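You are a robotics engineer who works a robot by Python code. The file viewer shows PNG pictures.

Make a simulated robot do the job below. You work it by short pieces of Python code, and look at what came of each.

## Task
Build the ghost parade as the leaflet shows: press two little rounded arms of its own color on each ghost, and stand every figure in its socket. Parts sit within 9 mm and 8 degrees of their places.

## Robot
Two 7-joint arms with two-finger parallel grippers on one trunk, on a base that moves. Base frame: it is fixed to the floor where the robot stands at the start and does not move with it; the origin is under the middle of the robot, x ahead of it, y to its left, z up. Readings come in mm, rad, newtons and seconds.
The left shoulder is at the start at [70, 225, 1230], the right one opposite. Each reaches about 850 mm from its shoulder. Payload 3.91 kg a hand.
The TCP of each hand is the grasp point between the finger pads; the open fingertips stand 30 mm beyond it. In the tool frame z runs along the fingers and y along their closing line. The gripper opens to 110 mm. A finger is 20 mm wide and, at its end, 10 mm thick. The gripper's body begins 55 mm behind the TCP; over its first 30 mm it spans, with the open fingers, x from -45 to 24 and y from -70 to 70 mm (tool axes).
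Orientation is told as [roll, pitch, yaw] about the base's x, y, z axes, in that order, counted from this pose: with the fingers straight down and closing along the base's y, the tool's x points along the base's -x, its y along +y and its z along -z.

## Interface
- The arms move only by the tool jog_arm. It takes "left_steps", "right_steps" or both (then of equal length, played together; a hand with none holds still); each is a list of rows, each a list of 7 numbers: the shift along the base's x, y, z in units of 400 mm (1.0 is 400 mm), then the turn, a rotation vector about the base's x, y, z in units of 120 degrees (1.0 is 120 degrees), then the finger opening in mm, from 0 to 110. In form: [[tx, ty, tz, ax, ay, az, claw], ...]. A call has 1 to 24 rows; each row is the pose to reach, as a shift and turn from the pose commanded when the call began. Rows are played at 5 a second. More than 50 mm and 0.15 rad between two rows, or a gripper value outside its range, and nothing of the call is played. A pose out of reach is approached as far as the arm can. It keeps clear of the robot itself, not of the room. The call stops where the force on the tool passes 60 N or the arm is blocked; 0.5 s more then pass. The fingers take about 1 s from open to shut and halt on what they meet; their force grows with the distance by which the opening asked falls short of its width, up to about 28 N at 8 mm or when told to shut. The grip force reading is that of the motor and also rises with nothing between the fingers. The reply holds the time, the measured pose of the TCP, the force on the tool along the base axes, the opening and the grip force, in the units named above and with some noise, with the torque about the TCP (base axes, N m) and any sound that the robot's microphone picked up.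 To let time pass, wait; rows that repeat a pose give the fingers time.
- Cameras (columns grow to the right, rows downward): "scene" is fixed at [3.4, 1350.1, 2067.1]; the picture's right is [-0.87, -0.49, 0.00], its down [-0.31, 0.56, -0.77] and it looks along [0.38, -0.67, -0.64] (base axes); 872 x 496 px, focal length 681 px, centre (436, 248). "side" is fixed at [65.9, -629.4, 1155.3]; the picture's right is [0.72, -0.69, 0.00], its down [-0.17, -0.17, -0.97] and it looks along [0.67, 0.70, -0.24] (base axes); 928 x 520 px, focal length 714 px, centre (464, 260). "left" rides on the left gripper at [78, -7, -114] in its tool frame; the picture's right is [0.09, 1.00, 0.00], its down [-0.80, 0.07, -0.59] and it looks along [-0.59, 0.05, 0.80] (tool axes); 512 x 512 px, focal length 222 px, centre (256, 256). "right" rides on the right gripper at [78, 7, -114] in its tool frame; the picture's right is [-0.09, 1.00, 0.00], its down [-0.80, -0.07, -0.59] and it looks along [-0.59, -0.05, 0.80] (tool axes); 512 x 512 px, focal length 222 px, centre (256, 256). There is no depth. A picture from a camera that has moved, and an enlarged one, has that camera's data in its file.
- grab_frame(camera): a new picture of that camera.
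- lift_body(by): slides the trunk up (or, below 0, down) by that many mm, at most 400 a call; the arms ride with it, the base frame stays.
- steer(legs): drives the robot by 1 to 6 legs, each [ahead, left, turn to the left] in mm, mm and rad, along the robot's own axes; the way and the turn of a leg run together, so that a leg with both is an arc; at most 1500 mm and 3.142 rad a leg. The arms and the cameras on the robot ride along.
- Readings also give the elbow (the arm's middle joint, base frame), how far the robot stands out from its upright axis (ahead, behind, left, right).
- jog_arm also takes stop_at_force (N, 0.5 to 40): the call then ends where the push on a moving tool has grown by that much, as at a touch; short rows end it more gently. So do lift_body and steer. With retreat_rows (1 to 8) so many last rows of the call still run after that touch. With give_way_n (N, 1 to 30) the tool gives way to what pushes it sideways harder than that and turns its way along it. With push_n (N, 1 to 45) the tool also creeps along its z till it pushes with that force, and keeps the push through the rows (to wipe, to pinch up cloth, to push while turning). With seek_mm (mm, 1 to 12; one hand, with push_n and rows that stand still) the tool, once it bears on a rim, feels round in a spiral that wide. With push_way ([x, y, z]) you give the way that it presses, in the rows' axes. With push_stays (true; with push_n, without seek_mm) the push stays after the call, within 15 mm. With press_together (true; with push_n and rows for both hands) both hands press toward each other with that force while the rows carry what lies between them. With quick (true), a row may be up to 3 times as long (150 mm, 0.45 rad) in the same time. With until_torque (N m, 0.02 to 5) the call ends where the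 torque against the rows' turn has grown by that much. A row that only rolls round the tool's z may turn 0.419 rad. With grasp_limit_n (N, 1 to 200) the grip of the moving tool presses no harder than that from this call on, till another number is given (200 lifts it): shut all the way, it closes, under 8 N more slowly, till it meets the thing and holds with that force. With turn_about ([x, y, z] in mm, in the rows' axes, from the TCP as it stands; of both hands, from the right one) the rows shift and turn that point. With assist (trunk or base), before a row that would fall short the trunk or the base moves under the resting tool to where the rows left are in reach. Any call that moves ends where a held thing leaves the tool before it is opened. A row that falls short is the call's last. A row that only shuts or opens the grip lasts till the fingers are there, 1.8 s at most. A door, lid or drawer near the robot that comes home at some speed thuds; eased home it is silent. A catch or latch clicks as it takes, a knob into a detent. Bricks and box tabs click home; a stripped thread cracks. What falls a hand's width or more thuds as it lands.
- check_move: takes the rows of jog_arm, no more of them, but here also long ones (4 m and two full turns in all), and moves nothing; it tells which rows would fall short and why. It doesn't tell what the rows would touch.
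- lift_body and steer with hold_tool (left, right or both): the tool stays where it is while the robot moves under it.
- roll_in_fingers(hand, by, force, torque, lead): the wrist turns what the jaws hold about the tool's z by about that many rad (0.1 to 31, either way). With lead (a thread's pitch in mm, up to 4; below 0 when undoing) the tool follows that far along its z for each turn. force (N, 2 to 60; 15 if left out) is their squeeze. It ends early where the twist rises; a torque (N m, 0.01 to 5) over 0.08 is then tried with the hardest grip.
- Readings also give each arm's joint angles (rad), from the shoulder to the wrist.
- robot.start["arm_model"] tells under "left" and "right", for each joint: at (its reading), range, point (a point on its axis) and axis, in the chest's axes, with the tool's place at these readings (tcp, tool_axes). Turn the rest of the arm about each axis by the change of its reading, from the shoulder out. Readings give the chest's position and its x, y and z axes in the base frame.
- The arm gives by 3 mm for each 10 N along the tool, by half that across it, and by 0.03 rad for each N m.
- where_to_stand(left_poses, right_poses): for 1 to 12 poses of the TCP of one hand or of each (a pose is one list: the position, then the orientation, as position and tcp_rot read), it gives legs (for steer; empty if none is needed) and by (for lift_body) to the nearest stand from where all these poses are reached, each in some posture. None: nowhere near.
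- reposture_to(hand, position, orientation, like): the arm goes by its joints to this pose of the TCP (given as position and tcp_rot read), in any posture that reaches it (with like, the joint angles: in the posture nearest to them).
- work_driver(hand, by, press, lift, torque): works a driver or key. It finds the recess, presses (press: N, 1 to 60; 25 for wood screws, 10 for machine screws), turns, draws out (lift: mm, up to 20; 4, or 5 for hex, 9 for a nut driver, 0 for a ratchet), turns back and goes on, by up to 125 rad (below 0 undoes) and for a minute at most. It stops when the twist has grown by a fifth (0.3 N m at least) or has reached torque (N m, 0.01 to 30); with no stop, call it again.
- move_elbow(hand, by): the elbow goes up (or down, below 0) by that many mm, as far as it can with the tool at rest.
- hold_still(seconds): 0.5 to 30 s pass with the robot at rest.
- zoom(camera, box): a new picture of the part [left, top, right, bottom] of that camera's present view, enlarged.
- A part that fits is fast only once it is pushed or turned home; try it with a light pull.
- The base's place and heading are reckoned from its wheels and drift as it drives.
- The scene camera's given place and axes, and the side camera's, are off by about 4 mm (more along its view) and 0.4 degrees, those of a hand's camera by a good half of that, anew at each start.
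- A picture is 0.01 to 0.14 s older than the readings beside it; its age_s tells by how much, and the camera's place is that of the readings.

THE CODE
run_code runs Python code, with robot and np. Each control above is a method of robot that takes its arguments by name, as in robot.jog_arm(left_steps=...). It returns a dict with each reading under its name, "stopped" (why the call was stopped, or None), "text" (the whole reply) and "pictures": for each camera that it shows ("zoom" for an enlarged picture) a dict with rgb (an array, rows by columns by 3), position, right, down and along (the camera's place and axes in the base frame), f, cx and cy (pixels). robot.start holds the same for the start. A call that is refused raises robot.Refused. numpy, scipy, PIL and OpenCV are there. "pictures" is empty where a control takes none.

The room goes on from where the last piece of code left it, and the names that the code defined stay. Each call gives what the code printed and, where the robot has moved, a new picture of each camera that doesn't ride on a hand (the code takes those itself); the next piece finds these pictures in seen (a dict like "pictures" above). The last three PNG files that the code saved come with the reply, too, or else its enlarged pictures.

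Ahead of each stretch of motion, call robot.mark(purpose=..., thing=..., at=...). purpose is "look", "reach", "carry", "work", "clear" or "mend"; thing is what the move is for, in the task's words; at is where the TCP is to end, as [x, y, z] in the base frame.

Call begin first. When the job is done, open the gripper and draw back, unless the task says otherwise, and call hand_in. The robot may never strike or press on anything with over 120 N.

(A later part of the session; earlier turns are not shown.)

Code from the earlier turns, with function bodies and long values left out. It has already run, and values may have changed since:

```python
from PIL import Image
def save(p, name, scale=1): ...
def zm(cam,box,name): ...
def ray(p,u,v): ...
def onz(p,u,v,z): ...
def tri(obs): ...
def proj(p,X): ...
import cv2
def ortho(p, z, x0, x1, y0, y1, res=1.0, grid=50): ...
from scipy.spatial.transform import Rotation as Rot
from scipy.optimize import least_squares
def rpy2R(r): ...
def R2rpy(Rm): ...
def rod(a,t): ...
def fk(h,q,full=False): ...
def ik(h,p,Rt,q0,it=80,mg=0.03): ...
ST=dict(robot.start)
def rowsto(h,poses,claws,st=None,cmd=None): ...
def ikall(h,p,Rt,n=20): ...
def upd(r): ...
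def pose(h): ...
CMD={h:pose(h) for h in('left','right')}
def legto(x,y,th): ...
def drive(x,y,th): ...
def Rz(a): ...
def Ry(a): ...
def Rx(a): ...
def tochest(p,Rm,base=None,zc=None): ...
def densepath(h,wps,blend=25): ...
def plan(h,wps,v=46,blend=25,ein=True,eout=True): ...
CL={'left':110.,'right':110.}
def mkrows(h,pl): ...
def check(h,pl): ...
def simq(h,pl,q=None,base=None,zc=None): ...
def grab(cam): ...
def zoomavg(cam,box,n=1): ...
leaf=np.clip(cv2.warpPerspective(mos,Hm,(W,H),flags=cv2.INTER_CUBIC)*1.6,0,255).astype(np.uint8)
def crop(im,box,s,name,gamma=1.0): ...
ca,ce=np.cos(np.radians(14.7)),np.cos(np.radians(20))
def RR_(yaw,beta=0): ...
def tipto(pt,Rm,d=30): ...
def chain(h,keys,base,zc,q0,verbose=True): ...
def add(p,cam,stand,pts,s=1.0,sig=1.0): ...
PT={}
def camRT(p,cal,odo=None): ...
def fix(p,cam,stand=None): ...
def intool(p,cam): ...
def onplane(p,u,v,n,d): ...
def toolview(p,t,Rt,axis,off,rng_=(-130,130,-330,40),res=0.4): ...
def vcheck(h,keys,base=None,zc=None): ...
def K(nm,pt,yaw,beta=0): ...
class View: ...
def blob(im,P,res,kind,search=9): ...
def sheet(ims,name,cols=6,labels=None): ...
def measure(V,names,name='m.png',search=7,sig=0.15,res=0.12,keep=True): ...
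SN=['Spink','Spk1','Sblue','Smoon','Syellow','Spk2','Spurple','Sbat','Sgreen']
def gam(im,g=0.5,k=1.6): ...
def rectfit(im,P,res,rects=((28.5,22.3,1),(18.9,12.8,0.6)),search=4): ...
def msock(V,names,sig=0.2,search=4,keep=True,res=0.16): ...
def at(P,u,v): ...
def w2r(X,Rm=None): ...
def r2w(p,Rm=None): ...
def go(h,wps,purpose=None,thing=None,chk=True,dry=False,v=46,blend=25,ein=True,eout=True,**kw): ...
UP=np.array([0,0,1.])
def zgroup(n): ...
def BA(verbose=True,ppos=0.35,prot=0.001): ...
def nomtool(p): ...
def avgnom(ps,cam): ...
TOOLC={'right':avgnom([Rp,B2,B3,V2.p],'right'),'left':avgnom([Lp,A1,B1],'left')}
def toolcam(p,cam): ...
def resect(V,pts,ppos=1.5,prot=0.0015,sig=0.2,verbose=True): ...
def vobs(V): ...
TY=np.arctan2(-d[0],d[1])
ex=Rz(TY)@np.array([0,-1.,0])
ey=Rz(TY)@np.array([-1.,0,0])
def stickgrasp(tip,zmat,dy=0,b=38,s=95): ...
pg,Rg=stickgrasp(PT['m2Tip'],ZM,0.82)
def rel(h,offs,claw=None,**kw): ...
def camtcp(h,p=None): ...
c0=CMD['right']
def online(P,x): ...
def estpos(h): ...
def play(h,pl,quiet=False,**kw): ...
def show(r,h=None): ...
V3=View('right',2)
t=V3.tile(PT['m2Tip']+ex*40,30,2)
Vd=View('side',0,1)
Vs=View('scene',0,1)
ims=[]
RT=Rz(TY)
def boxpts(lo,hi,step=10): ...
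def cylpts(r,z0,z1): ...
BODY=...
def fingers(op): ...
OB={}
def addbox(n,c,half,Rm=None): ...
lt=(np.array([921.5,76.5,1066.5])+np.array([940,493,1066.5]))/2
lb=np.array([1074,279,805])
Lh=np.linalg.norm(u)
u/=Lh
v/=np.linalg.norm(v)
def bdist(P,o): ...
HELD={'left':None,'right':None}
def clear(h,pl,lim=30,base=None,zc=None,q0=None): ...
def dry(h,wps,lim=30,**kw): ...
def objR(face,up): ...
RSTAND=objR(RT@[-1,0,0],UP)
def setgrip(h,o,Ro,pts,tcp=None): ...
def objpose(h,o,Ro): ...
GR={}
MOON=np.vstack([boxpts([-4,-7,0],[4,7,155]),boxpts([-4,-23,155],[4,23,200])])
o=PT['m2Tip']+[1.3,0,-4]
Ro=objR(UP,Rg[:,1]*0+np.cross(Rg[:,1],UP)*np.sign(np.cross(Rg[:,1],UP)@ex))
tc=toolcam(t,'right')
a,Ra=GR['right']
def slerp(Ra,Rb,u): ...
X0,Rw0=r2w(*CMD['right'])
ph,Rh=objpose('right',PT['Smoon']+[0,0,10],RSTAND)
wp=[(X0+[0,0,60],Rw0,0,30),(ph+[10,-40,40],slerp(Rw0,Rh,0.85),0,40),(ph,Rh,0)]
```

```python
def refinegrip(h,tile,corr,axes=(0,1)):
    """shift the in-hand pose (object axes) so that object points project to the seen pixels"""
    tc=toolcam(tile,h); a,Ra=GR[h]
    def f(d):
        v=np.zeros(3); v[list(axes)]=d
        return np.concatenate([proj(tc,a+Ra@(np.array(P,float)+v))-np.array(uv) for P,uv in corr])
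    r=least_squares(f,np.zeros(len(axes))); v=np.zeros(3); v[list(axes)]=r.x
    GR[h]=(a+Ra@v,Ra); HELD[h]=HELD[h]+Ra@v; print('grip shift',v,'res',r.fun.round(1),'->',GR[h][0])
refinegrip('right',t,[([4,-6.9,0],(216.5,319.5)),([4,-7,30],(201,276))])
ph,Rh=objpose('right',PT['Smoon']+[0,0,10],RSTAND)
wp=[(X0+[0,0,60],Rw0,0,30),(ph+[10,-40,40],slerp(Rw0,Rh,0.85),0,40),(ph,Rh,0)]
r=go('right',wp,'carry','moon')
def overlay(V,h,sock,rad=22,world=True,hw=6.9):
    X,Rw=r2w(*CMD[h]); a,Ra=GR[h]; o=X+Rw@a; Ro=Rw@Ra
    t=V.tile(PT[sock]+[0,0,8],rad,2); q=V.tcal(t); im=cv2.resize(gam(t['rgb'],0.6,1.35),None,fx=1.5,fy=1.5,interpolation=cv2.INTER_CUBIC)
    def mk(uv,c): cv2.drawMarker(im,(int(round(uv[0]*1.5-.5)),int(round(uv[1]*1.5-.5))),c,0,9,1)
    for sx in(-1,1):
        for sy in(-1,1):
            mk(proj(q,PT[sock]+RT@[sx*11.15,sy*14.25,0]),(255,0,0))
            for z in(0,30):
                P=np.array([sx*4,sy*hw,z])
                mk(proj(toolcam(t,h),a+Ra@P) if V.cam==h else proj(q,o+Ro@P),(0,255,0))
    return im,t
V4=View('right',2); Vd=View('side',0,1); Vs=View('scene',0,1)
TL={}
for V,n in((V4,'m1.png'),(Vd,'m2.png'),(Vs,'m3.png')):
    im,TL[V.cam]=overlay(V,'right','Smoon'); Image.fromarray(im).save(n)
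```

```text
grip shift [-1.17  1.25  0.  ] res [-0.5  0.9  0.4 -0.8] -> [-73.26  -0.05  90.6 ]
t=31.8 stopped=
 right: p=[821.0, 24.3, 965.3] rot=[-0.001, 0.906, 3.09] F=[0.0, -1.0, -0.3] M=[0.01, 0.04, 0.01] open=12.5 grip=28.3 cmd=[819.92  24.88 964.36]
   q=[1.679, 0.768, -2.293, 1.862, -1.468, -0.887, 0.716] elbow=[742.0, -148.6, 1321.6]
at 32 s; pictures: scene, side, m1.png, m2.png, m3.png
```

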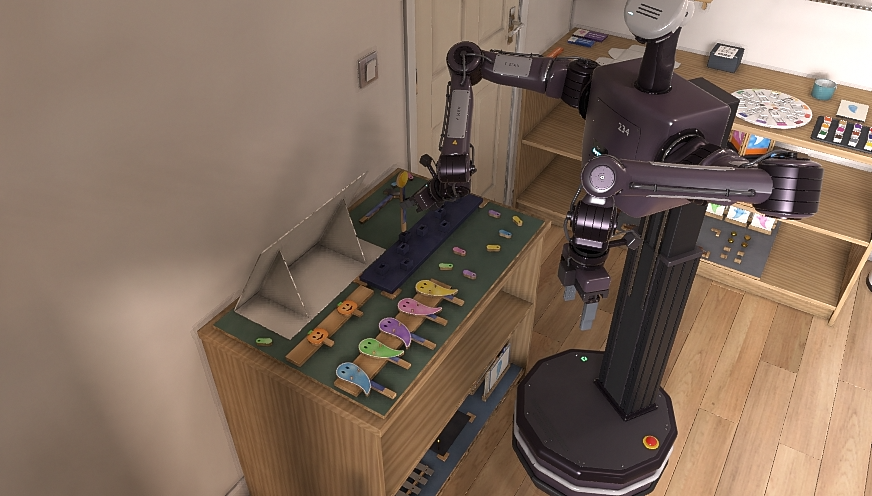

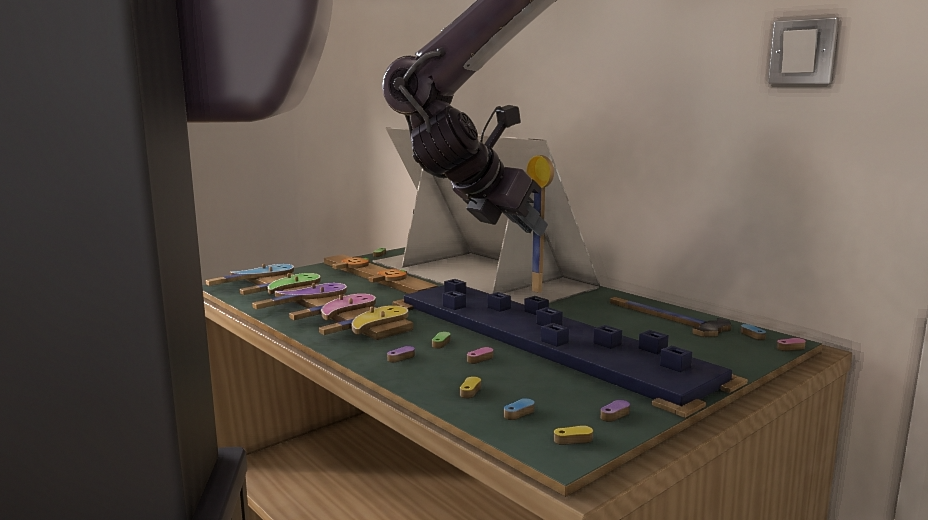

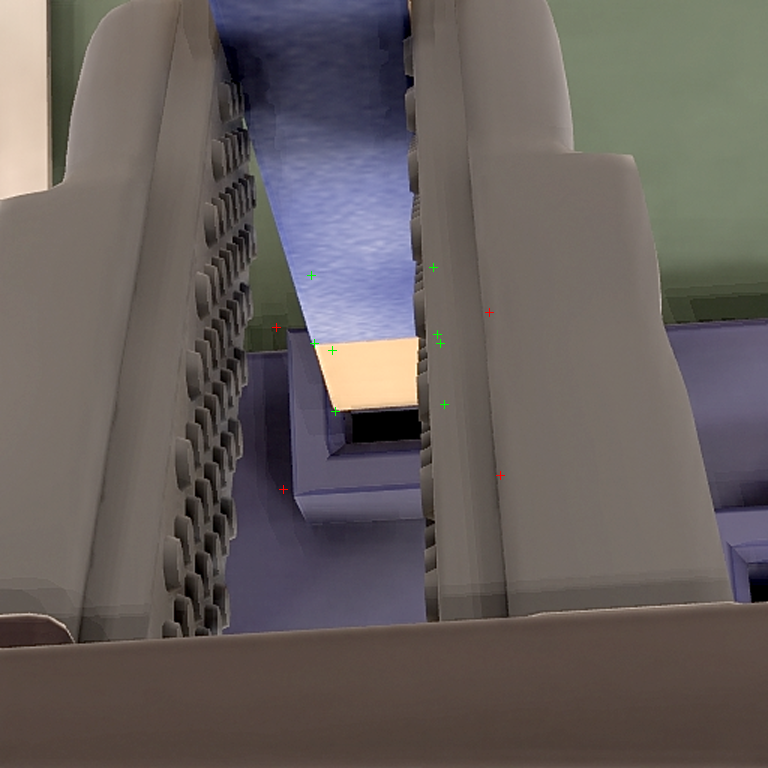

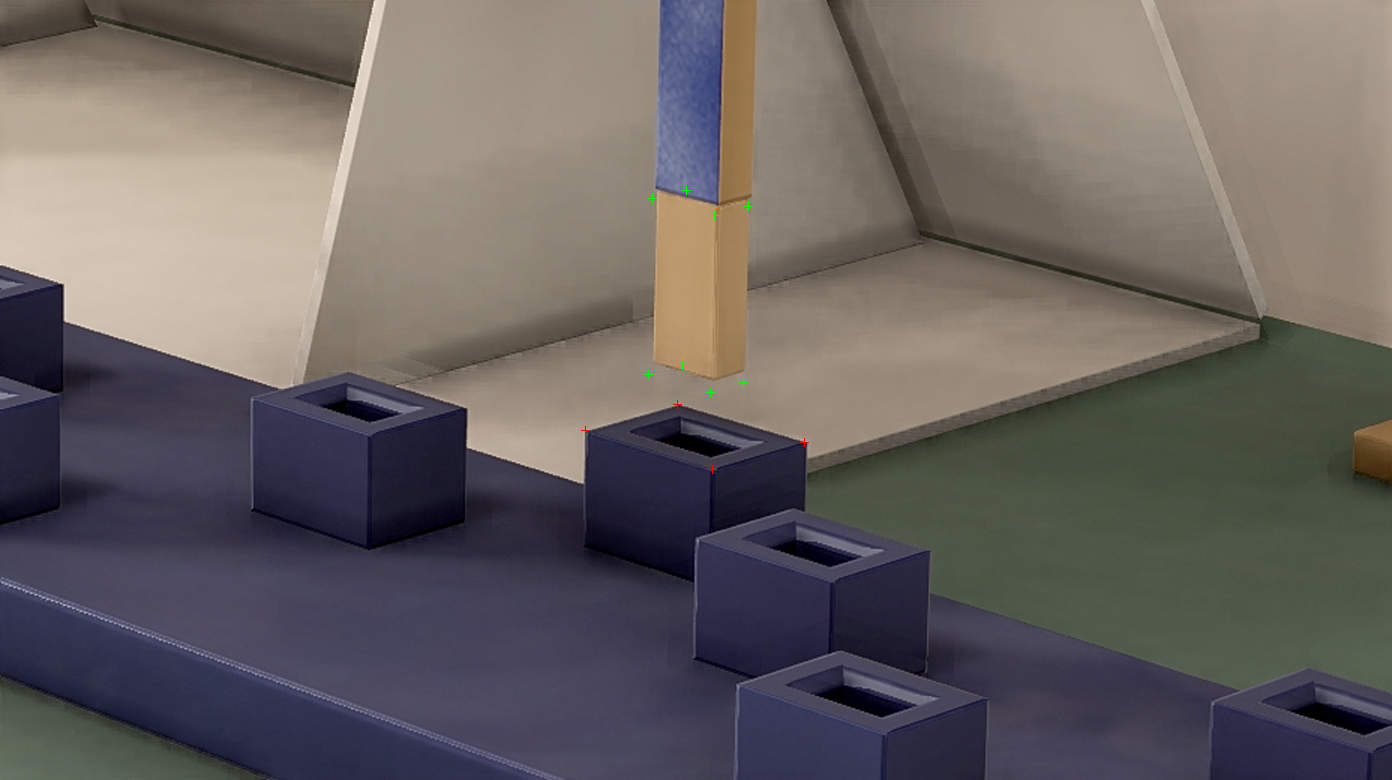

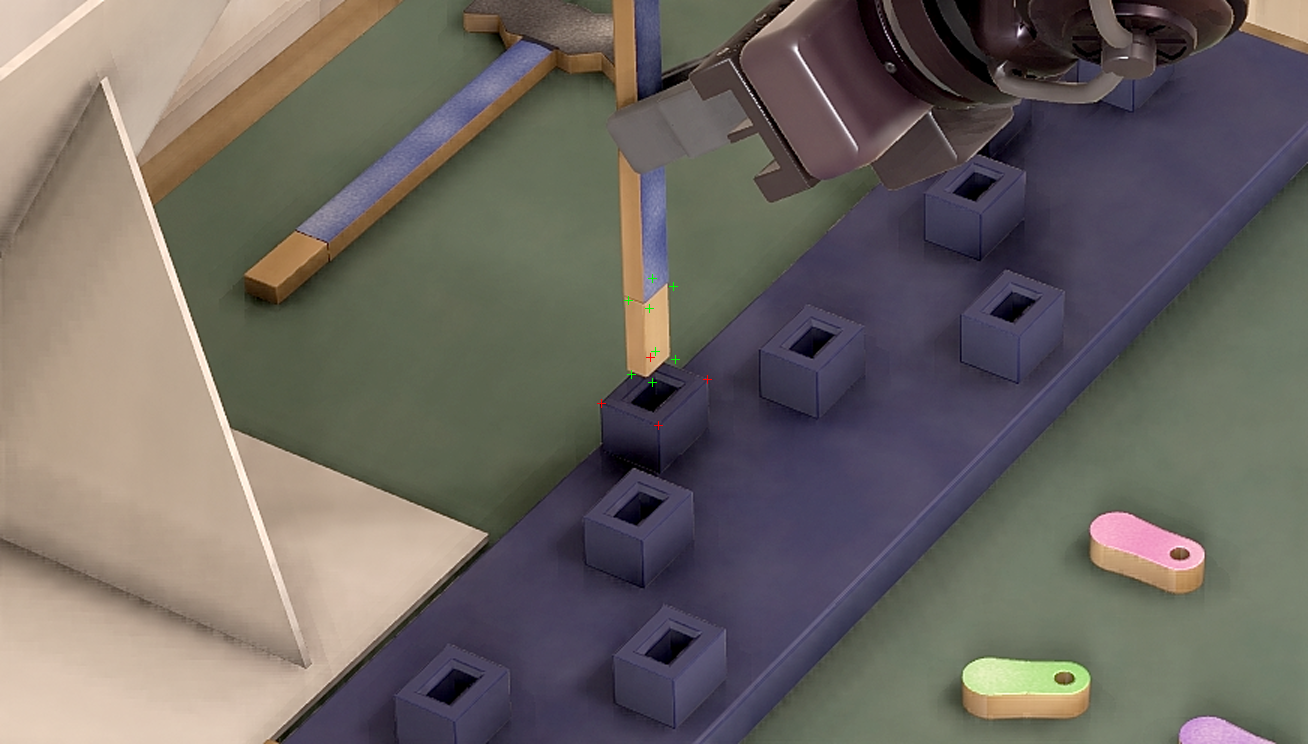

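```python
def fitobj(h,corr,prot=0.01,s=1.5):
    """corr: (calibrated pic, object point, pixel). returns world pose of the held object"""
    X,Rw=r2w(*CMD[h]); a,Ra=GR[h]; o=X+Rw@a; Ro=Rw@Ra
    def f(d):
        R_=Rot.from_rotvec(d[3:]).as_matrix()@Ro
        return np.r_[np.concatenate([(proj(q,o+d[:3]+R_@np.array(P,float))-np.array(uv)/s)/0.7 for q,P,uv in corr]),d[:3]/4,d[3:]/prot]
    r=least_squares(f,np.zeros(6),x_scale=[1,1,1,.01,.01,.01])
    print('obj off',r.x[:3],'rot',np.degrees(r.x[3:]),'rms',np.sqrt((r.fun[:-6]**2).mean()).round(2))
    return o+r.x[:3],Rot.from_rotvec(r.x[3:]).as_matrix()@Ro
# object axes when standing: +x toward robot, +y to the robot's right
FL,FR,BR,BL=[4,-6.9],[4,6.9],[-4,6.9],[-4,-6.9]
qd,qs=Vd.tcal(TL['side']),Vs.tcal(TL['scene'])
o,Ro=fitobj('right',[(qd,FL+[0],(654,361)),(qd,FR+[0],(715,378)),(qd,BR+[0],(746,370)),(qd,FL+[30],(657,191)),(qd,FR+[30],(717,205)),(qd,BR+[30],(749,198)),
  (qs,BL+[0],(628,370)),(qs,FL+[0],(646,377)),(qs,FR+[0],(669,355)),(qs,BL+[30],(626,296)),(qs,FL+[30],(643,303)),(qs,FR+[30],(667,282))])
print(o-PT['Smoon'])
q=V4.tcal(TL['right'])
t4,R4=resect(V4,[(PT['Smoon']+RT@[11.15,14.25,0],proj(V4.cal(),onz(q,288/1.5,328/1.5,841))),(PT['Smoon']+RT@[-11.15,14.25,0],proj(V4.cal(),onz(q,294/1.5,495/1.5,841)))])
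print(t4+R4@GR['right'][0]-PT['Smoon'])
```

```text
obj off [1.71 0.67 1.53] rot [ 0.08 -0.66 -0.09] rms 1.49
[ 1.71  0.67 11.53]
resect d [-1.38 -0.41  0.75] [ 0.   -0.02 -0.  ] rms 0.83 tcp [819.71  28.12 965.56] cmd [818.93  27.46 964.36] read [820.01  26.89 965.3 ] rot vs cmd [0.02 0.11 0.03]
[ 0.58  0.72 11.15]
at 32 s; pictures: none, as the robot has not moved
```

```python
c0=CMD['right']; z_in=c0[0][2]-11.4
print('TCP z when tenon meets top',z_in)
robot.mark(purpose='work',thing='moon',at=[float(x) for x in c0[0]+[-1.3,-0.7,-31.4]])
r=rel('right',[[-1.3,-0.7,-z] for z in(4,8,11,14,17,20,23,26,28,30,32,34,36)],stop_at_force=8)
print('depth',z_in-estpos('right')[2])
Vd=View('side',0,1); im,t=overlay(Vd,'right','Smoon'); Image.fromarray(im).save('m2.png')
```

```text
TCP z when tenon meets top 952.9584771285176
t=35.1 stopped=stopped in row 13 (right hand): the force on the tool changed by as much as was asked; the commanded pose now 
 right: p=[818.2, 22.8, 934.7] rot=[-0.001, 0.912, 3.089] F=[0.7, 0.1, 2.3] M=[-0.02, -0.12, 0.01] open=12.5 grip=27.7 cmd=[818.62  24.18 934.64]
   q=[1.597, 0.73, -2.304, 1.792, -1.405, -0.923, 0.709] elbow=[740.7, -135.5, 1300.0]
depth 18.321374456304966
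at 35 s; pictures: scene, side, m2.png
```

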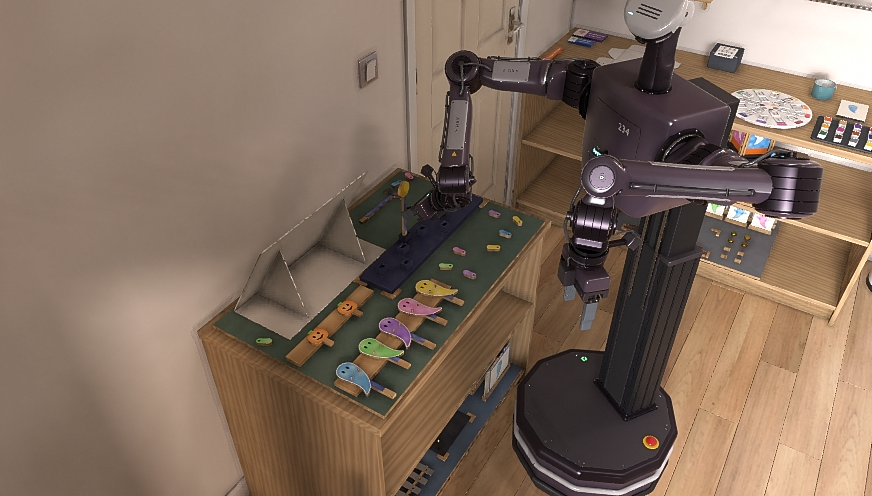

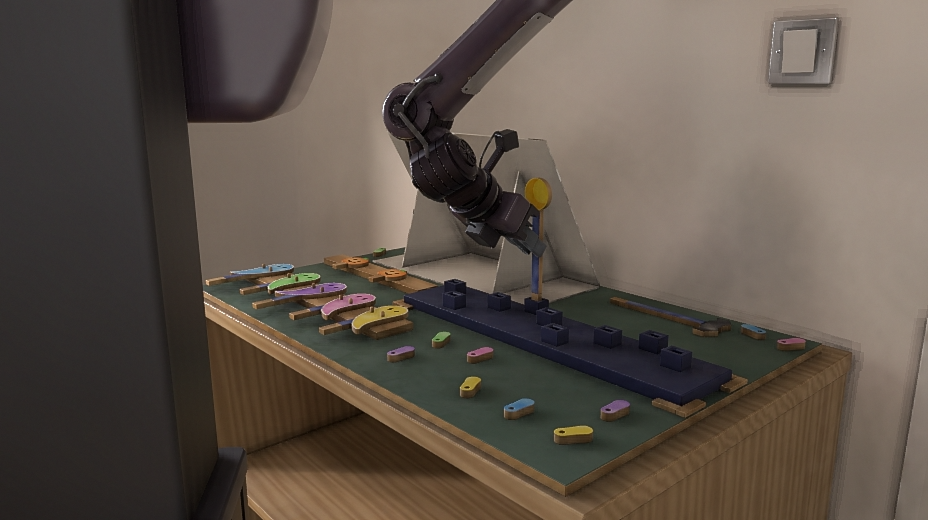

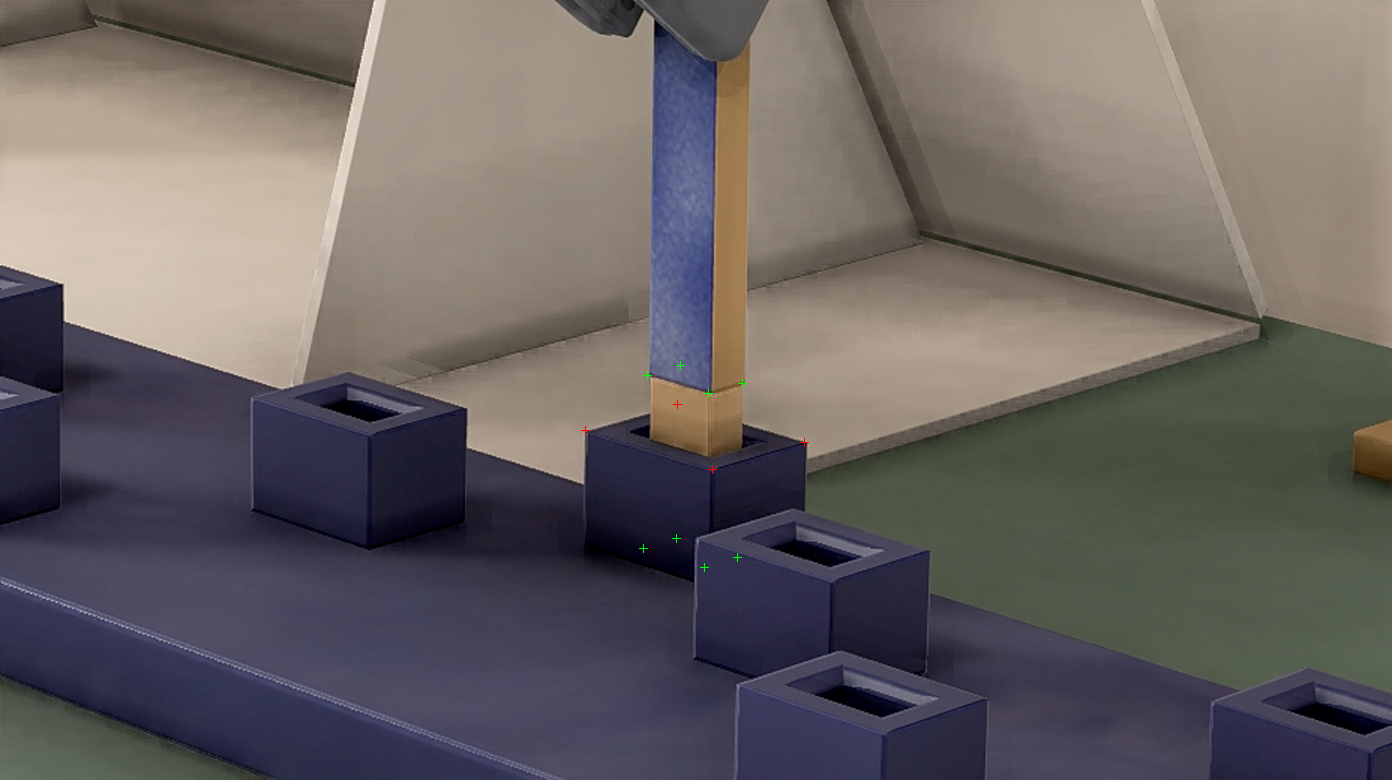

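```python
cpre=CMD['right']
r=rel('right',[[0,0,0]]*5,push_n=18,push_way=[0,0,-1])
print('est',estpos('right'))
Vd=View('side',0,1); im,t=overlay(Vd,'right','Smoon'); Image.fromarray(im).save('m2.png')
```

```text
t=36.5 stopped=
 right: p=[817.7, 23.6, 933.3] rot=[0.0, 0.927, 3.091] F=[0.1, -1.4, 18.0] M=[-0.11, -0.45, -0.05] open=12.5 grip=27.8 cmd=[817.16  24.8  933.17]
   q=[1.581, 0.714, -2.304, 1.775, -1.414, -0.935, 0.723] elbow=[737.2, -131.3, 1300.9]
est [817.16  24.8  933.17]
at 36 s; pictures: scene, side, m2.png
```

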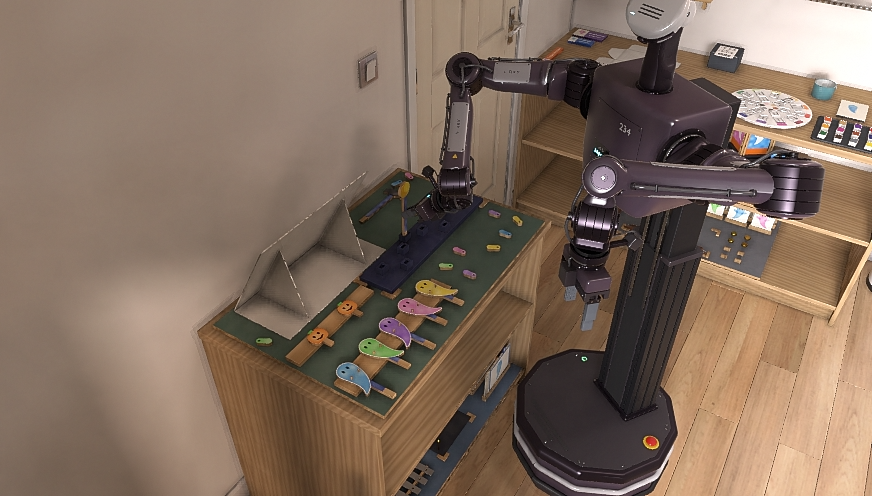

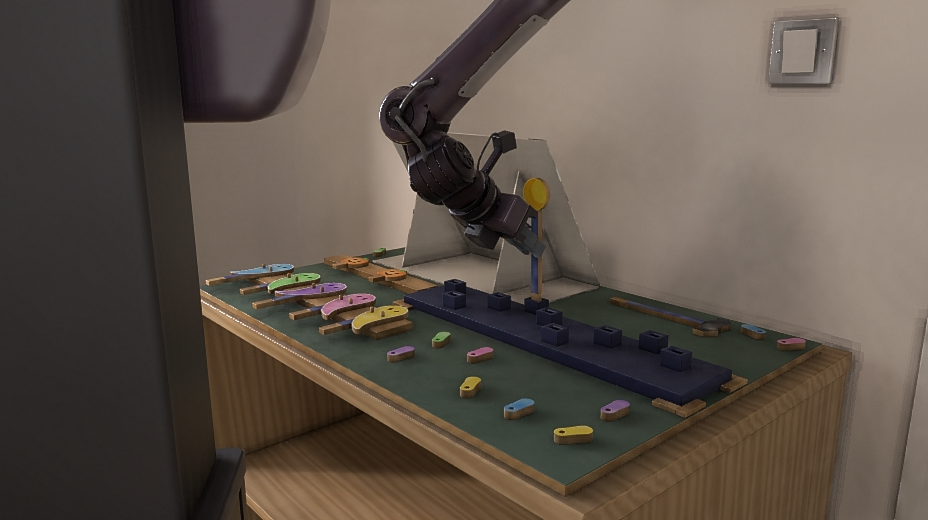

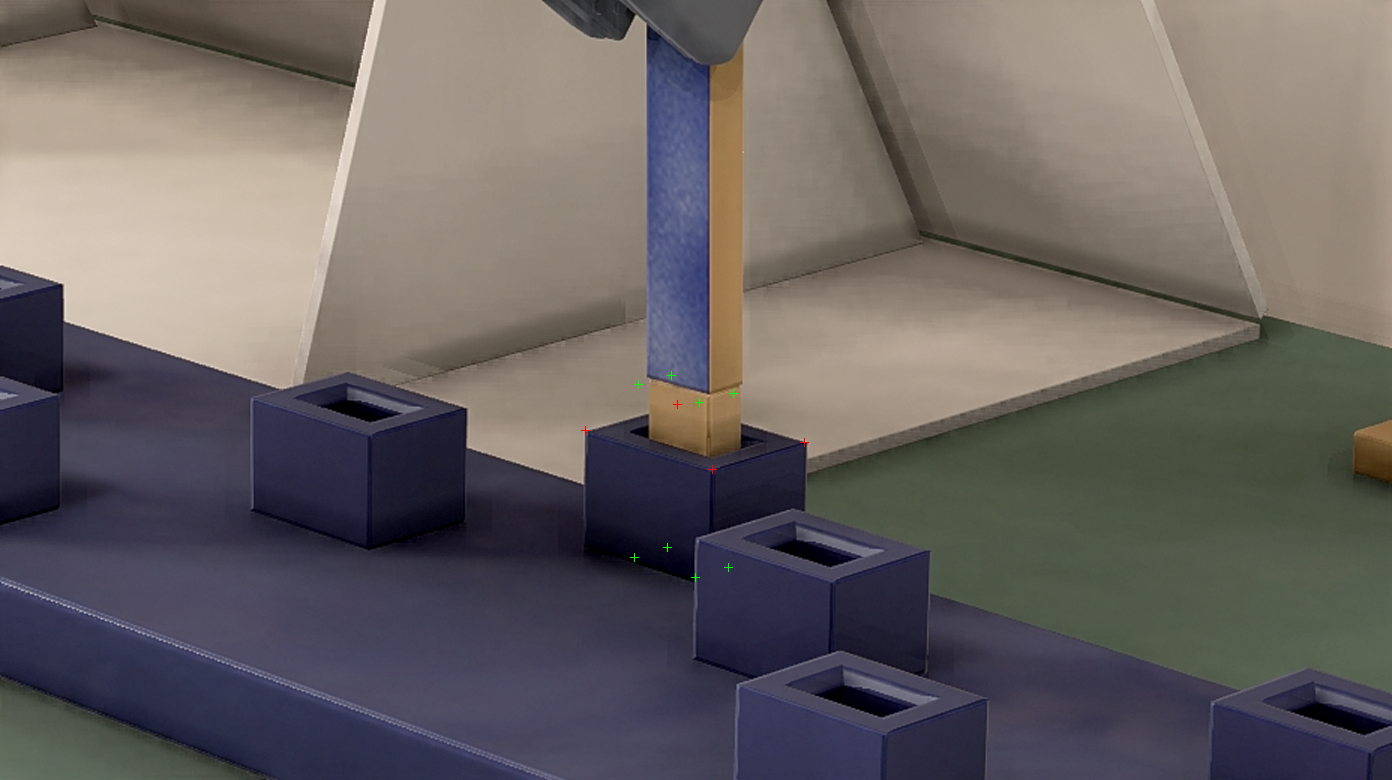

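```python
def edgez(V,sock,name=None):
    """picture of the socket's front face plane, true scale; returns height of the blue paint's edge over the socket top"""
    X=PT[sock]+RT@[-4,0,10]
    im,P=V.patch(X,22,0.1,ex,(0,0,-1),n=2)
    f=im.astype(float); c=(f[:,185:255,2]-f[:,185:255,0]).mean(1); rows=np.arange(40,312)
    g=np.gradient(cv2.GaussianBlur(c.reshape(-1,1),(0,0),2).ravel()); i=rows[np.argmin(g[rows])]
    if name: cv2.line(im,(170,i),(270,i),(255,0,0),1); Image.fromarray(gam(im,0.6,1.35)).save(name)
    return round(float(P[i,220,2]-PT[sock][2]),2)
print('edge',edgez(Vd,'Smoon'))
r=rel('right',[[0,0,2],[0,0,4],[0,0,4],[0,0,4]])
Vd=View('side',0,1); print('edge',edgez(Vd,'Smoon','m1.png'),estpos('right'))
```

```text
edge 9.55
t=37.3 stopped=
 right: p=[818.6, 23.3, 933.8] rot=[-0.004, 0.918, 3.089] F=[0.5, -0.4, 9.0] M=[-0.03, -0.31, 0.03] open=12.5 grip=28.5 cmd=[817.16  24.8  937.17]
   q=[1.588, 0.724, -2.304, 1.785, -1.407, -0.932, 0.714] elbow=[739.4, -134.5, 1300.4]
edge 9.75 [817.38  24.42 933.2 ]
at 37 s; pictures: scene, side, m1.png
```

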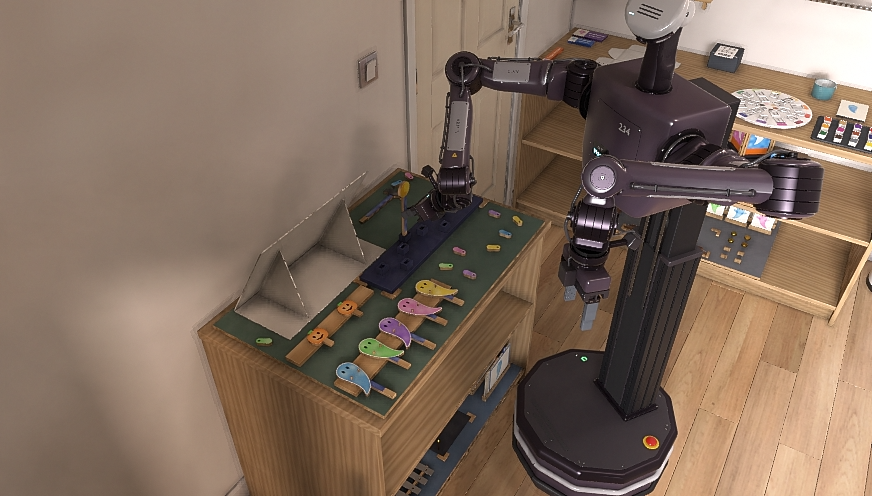

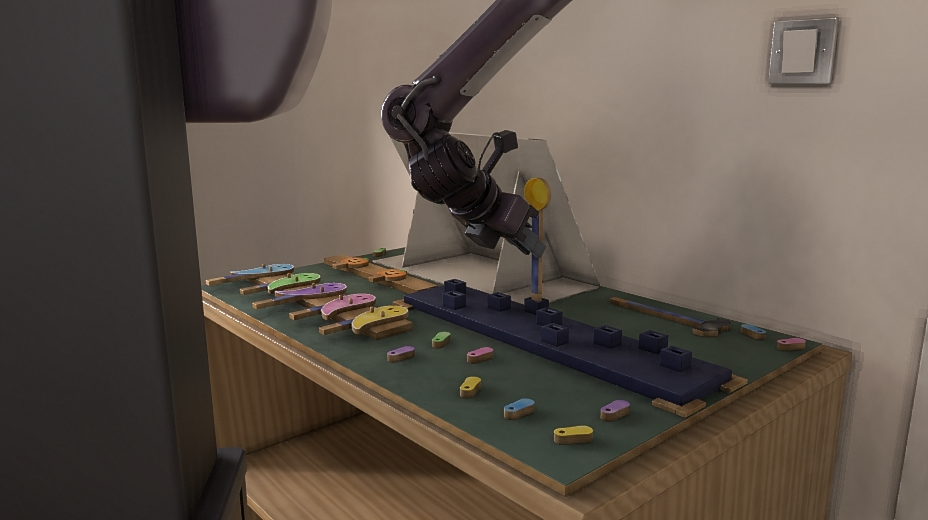

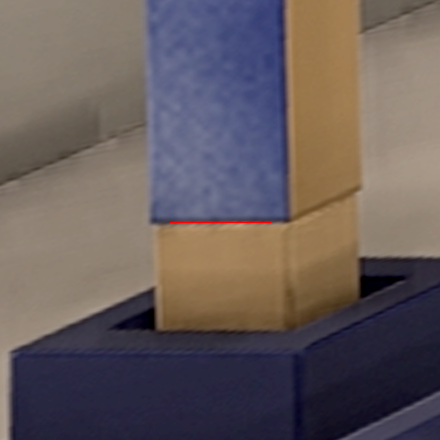

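```python
CMD['right']=(np.r_[cpre[0][:2],930.4],cpre[1])
r=rel('right',[[0,0,3],[0,0,5.5],[0,0,5.5],[0,0,5.5]])
Vd=View('side',0,1); print('edge',edgez(Vd,'Smoon','m1.png'),estpos('right'))
```

```text
t=38.9 stopped=
 right: p=[818.5, 22.1, 935.2] rot=[-0.008, 0.908, 3.084] F=[0.3, 1.0, 1.3] M=[0.15, -0.07, 0.05] open=12.5 grip=28.4 cmd=[818.62  24.18 935.9 ]
   q=[1.6, 0.742, -2.302, 1.806, -1.405, -0.932, 0.709] elbow=[741.1, -138.6, 1303.3]
edge 11.85 [817.48  22.5  935.43]
at 39 s; pictures: scene, side, m1.png
```

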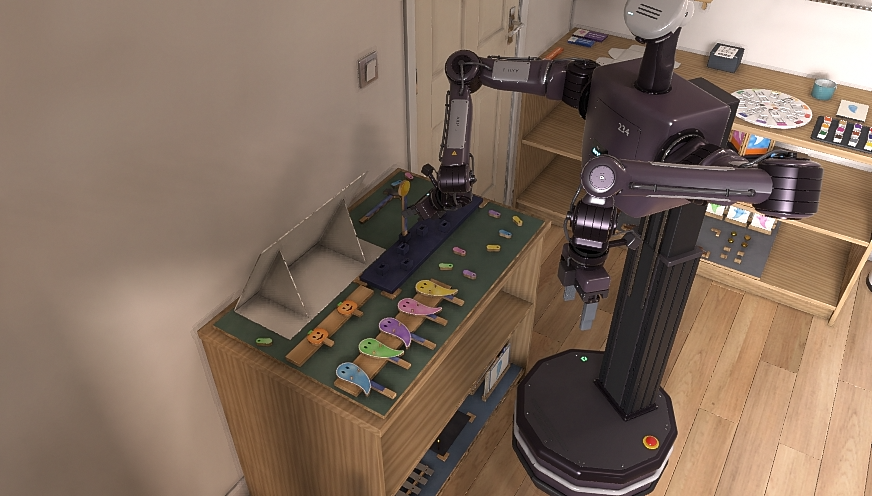

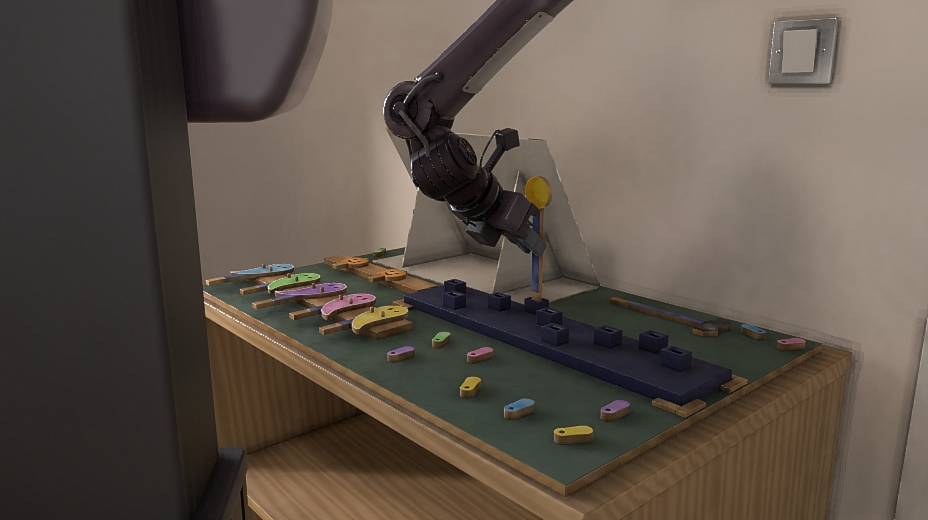

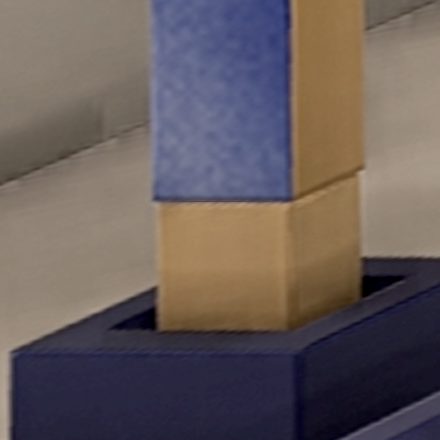

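```python
s=8
M=np.array([[s/ca,0,0],[-0.0895*s/ce,s/ce,0]]); o_=M@np.array([370,1240,1]); M[:,2]-=o_
fr=cv2.warpAffine(leaf,M,(1900,1100),flags=cv2.INTER_CUBIC)
fr=gam(fr,0.55,1.5)
for y in range(0,1100,50): cv2.putText(fr,str(y),(0,y+4),0,0.4,(255,0,0),1); cv2.line(fr,(30,y),(45,y),(255,0,0),1)
Image.fromarray(fr).save('c1.png')
print('px per mm',1408/2*s/ca/510)
```

```text
px per mm 11.416835951793317
at 39 s; pictures: c1.png
```

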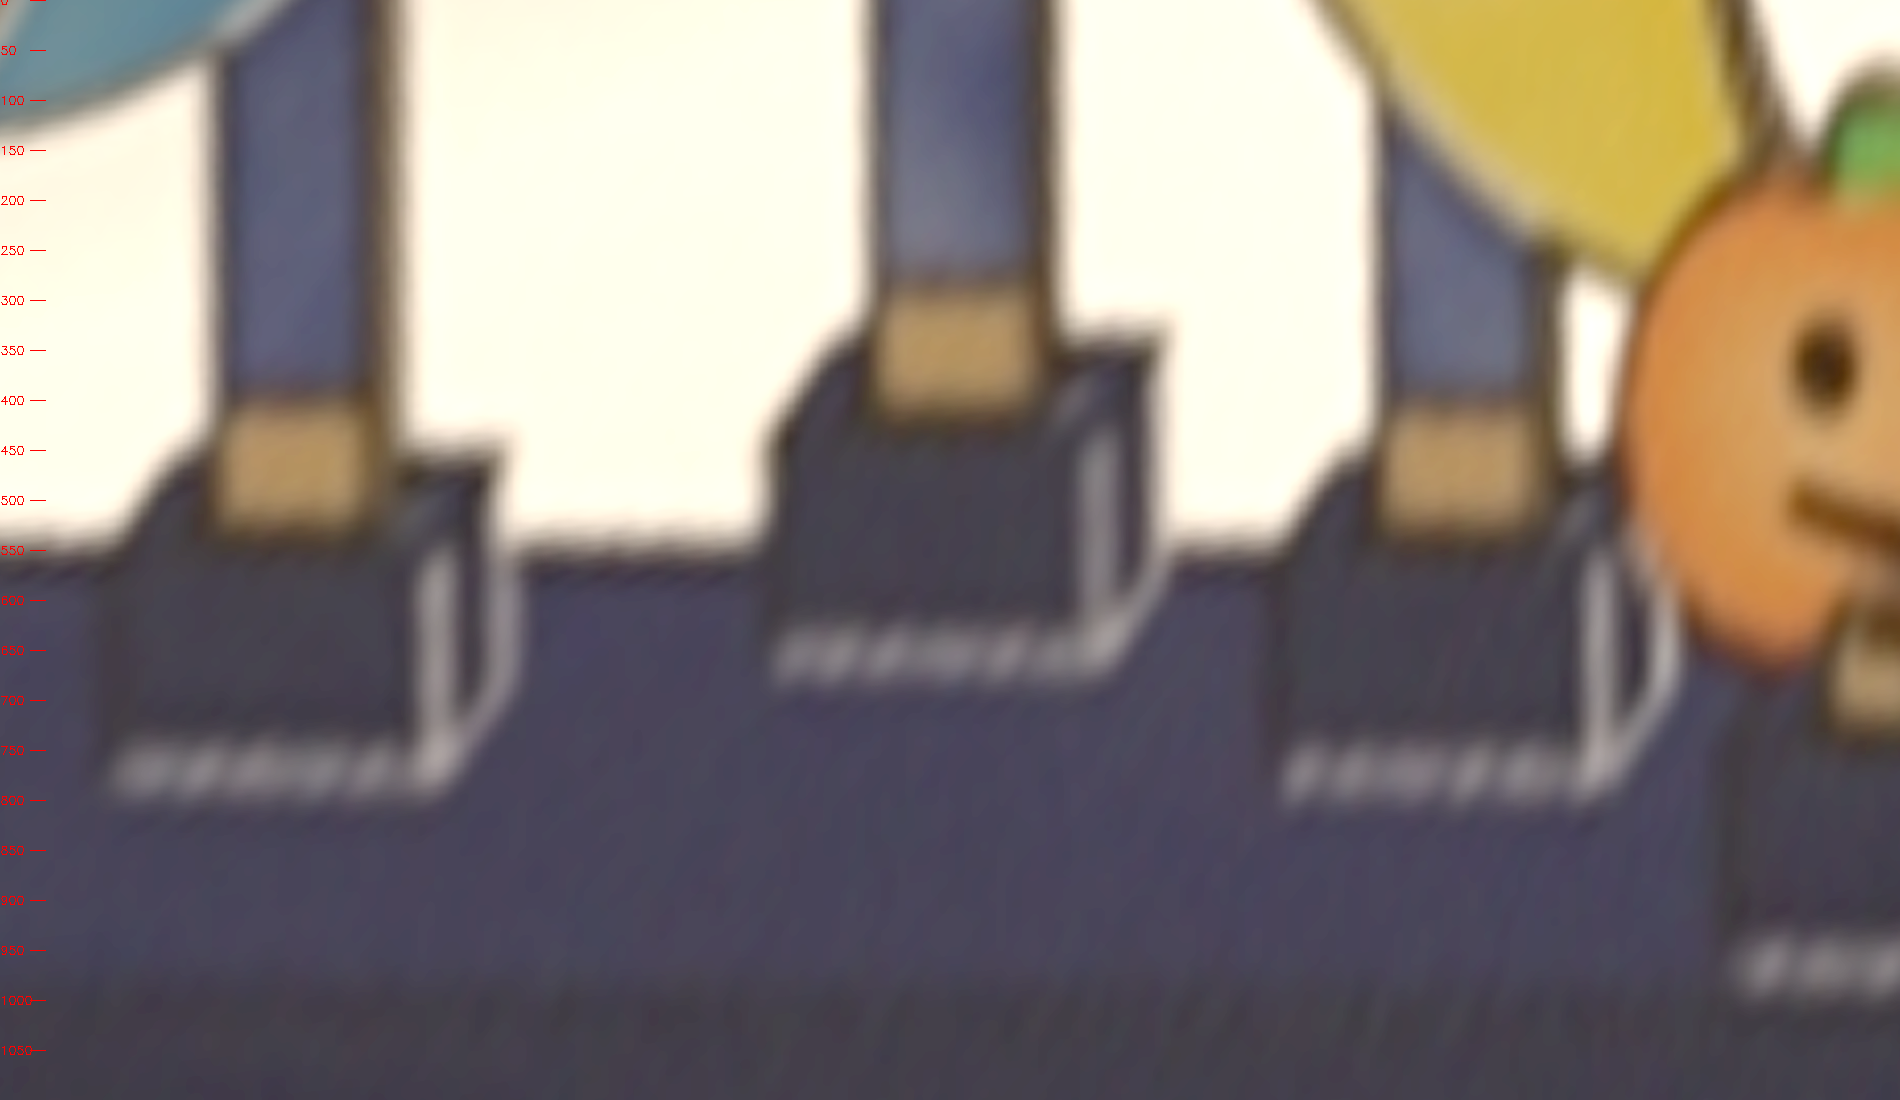

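```python
robot.mark(purpose='work',thing='moon',at=[818.6,24.2,934.0])
c0=CMD['right']
r=rel('right',[[0,0,8],[0.3,0.3,18],[0.5,0.5,21],[0.5,0.5,14],[0.5,0.5,7],[0.5,0.5,2]],quiet=True)
c1=CMD['right']
r=rel('right',[[0.2*max(0,z-4),0,-z] for z in (3,6,9,12,14,16,17.5)]+[[2.7,0,-17.5]]*2)
Vd=View('side',0,1); print('edge',edgez(Vd,'Smoon','m1.png'),estpos('right'))
im,t=overlay(Vd,'right','Smoon'); Image.fromarray(im).save('m2.png')
```

```text
!! OFF: want [821.82  24.68 920.4 ]
t=42.4 stopped=
 right: p=[822.7, 24.5, 928.7] rot=[0.002, 0.932, 3.094] F=[-0.2, -1.9, 19.2] M=[-0.15, -0.45, -0.05] open=12.5 grip=28.1 cmd=[822.7  24.5 928.7]
   q=[1.564, 0.721, -2.295, 1.754, -1.389, -0.949, 0.691] elbow=[738.5, -134.0, 1294.1]
edge 10.05 [821.71  24.43 929.04]
at 42 s; pictures: scene, side, m1.png, m2.png
```

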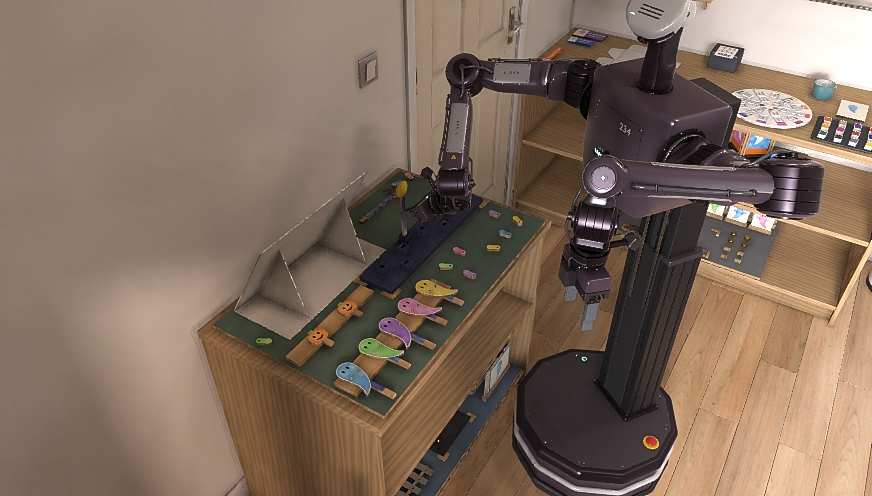

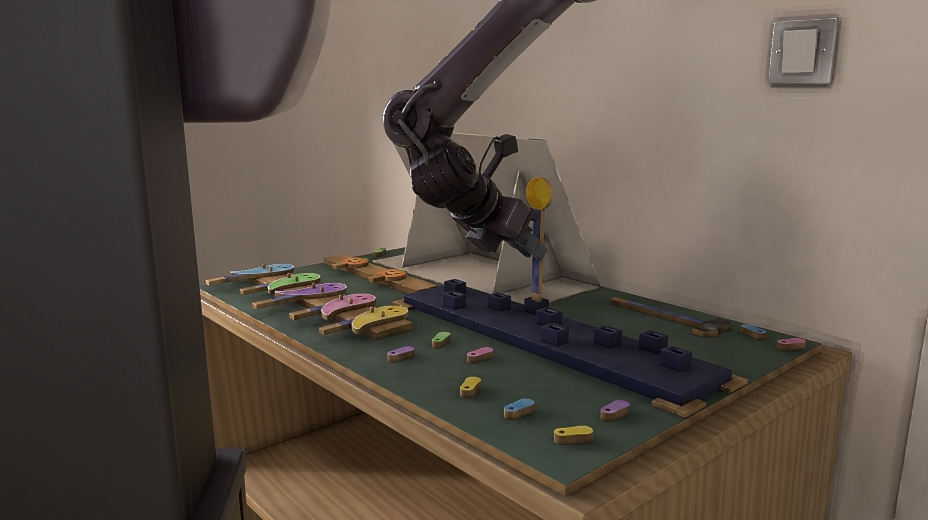

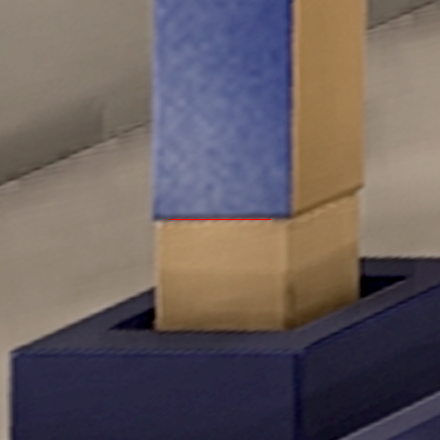

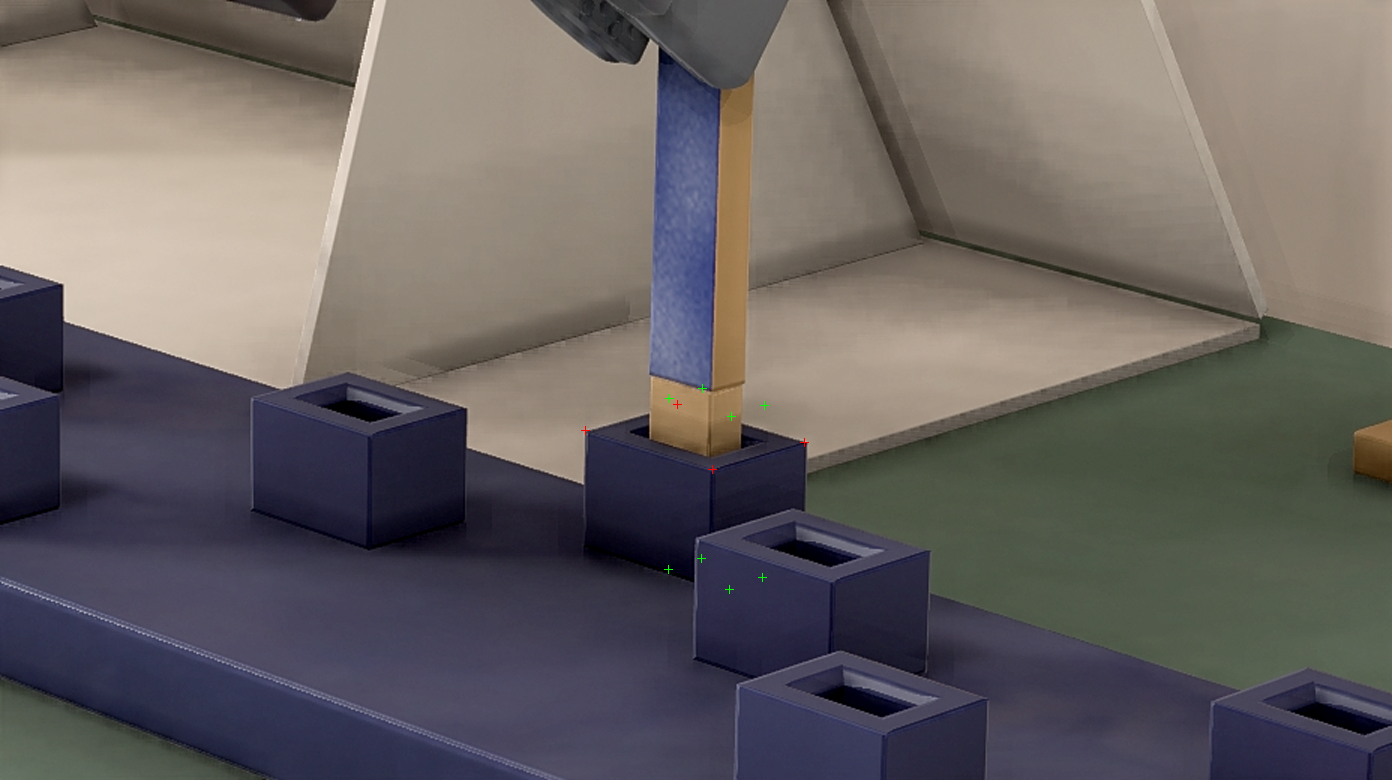

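```python
CMD['right']=(c1[0]+[2.7,0,-17.5],c1[1])
r=rel('right',[[-0.7,0,4],[-1.4,0,8],[-1.6,0,10.8],[-1.6,0,10.8],[-1.6,0,10.8]])
Vd=View('side',0,1); print('edge',edgez(Vd,'Smoon','m1.png'),estpos('right'))
```

```text
t=43.5 stopped=
 right: p=[820.3, 22.8, 931.0] rot=[-0.005, 0.907, 3.089] F=[0.7, 0.2, -0.4] M=[0.02, -0.08, 0.02] open=12.5 grip=28.1 cmd=[820.22  24.68 931.2 ]
   q=[1.581, 0.744, -2.292, 1.784, -1.389, -0.939, 0.684] elbow=[745.4, -138.2, 1298.5]
edge 11.35 [820.71  22.99 930.55]
at 44 s; pictures: scene, side, m1.png
```

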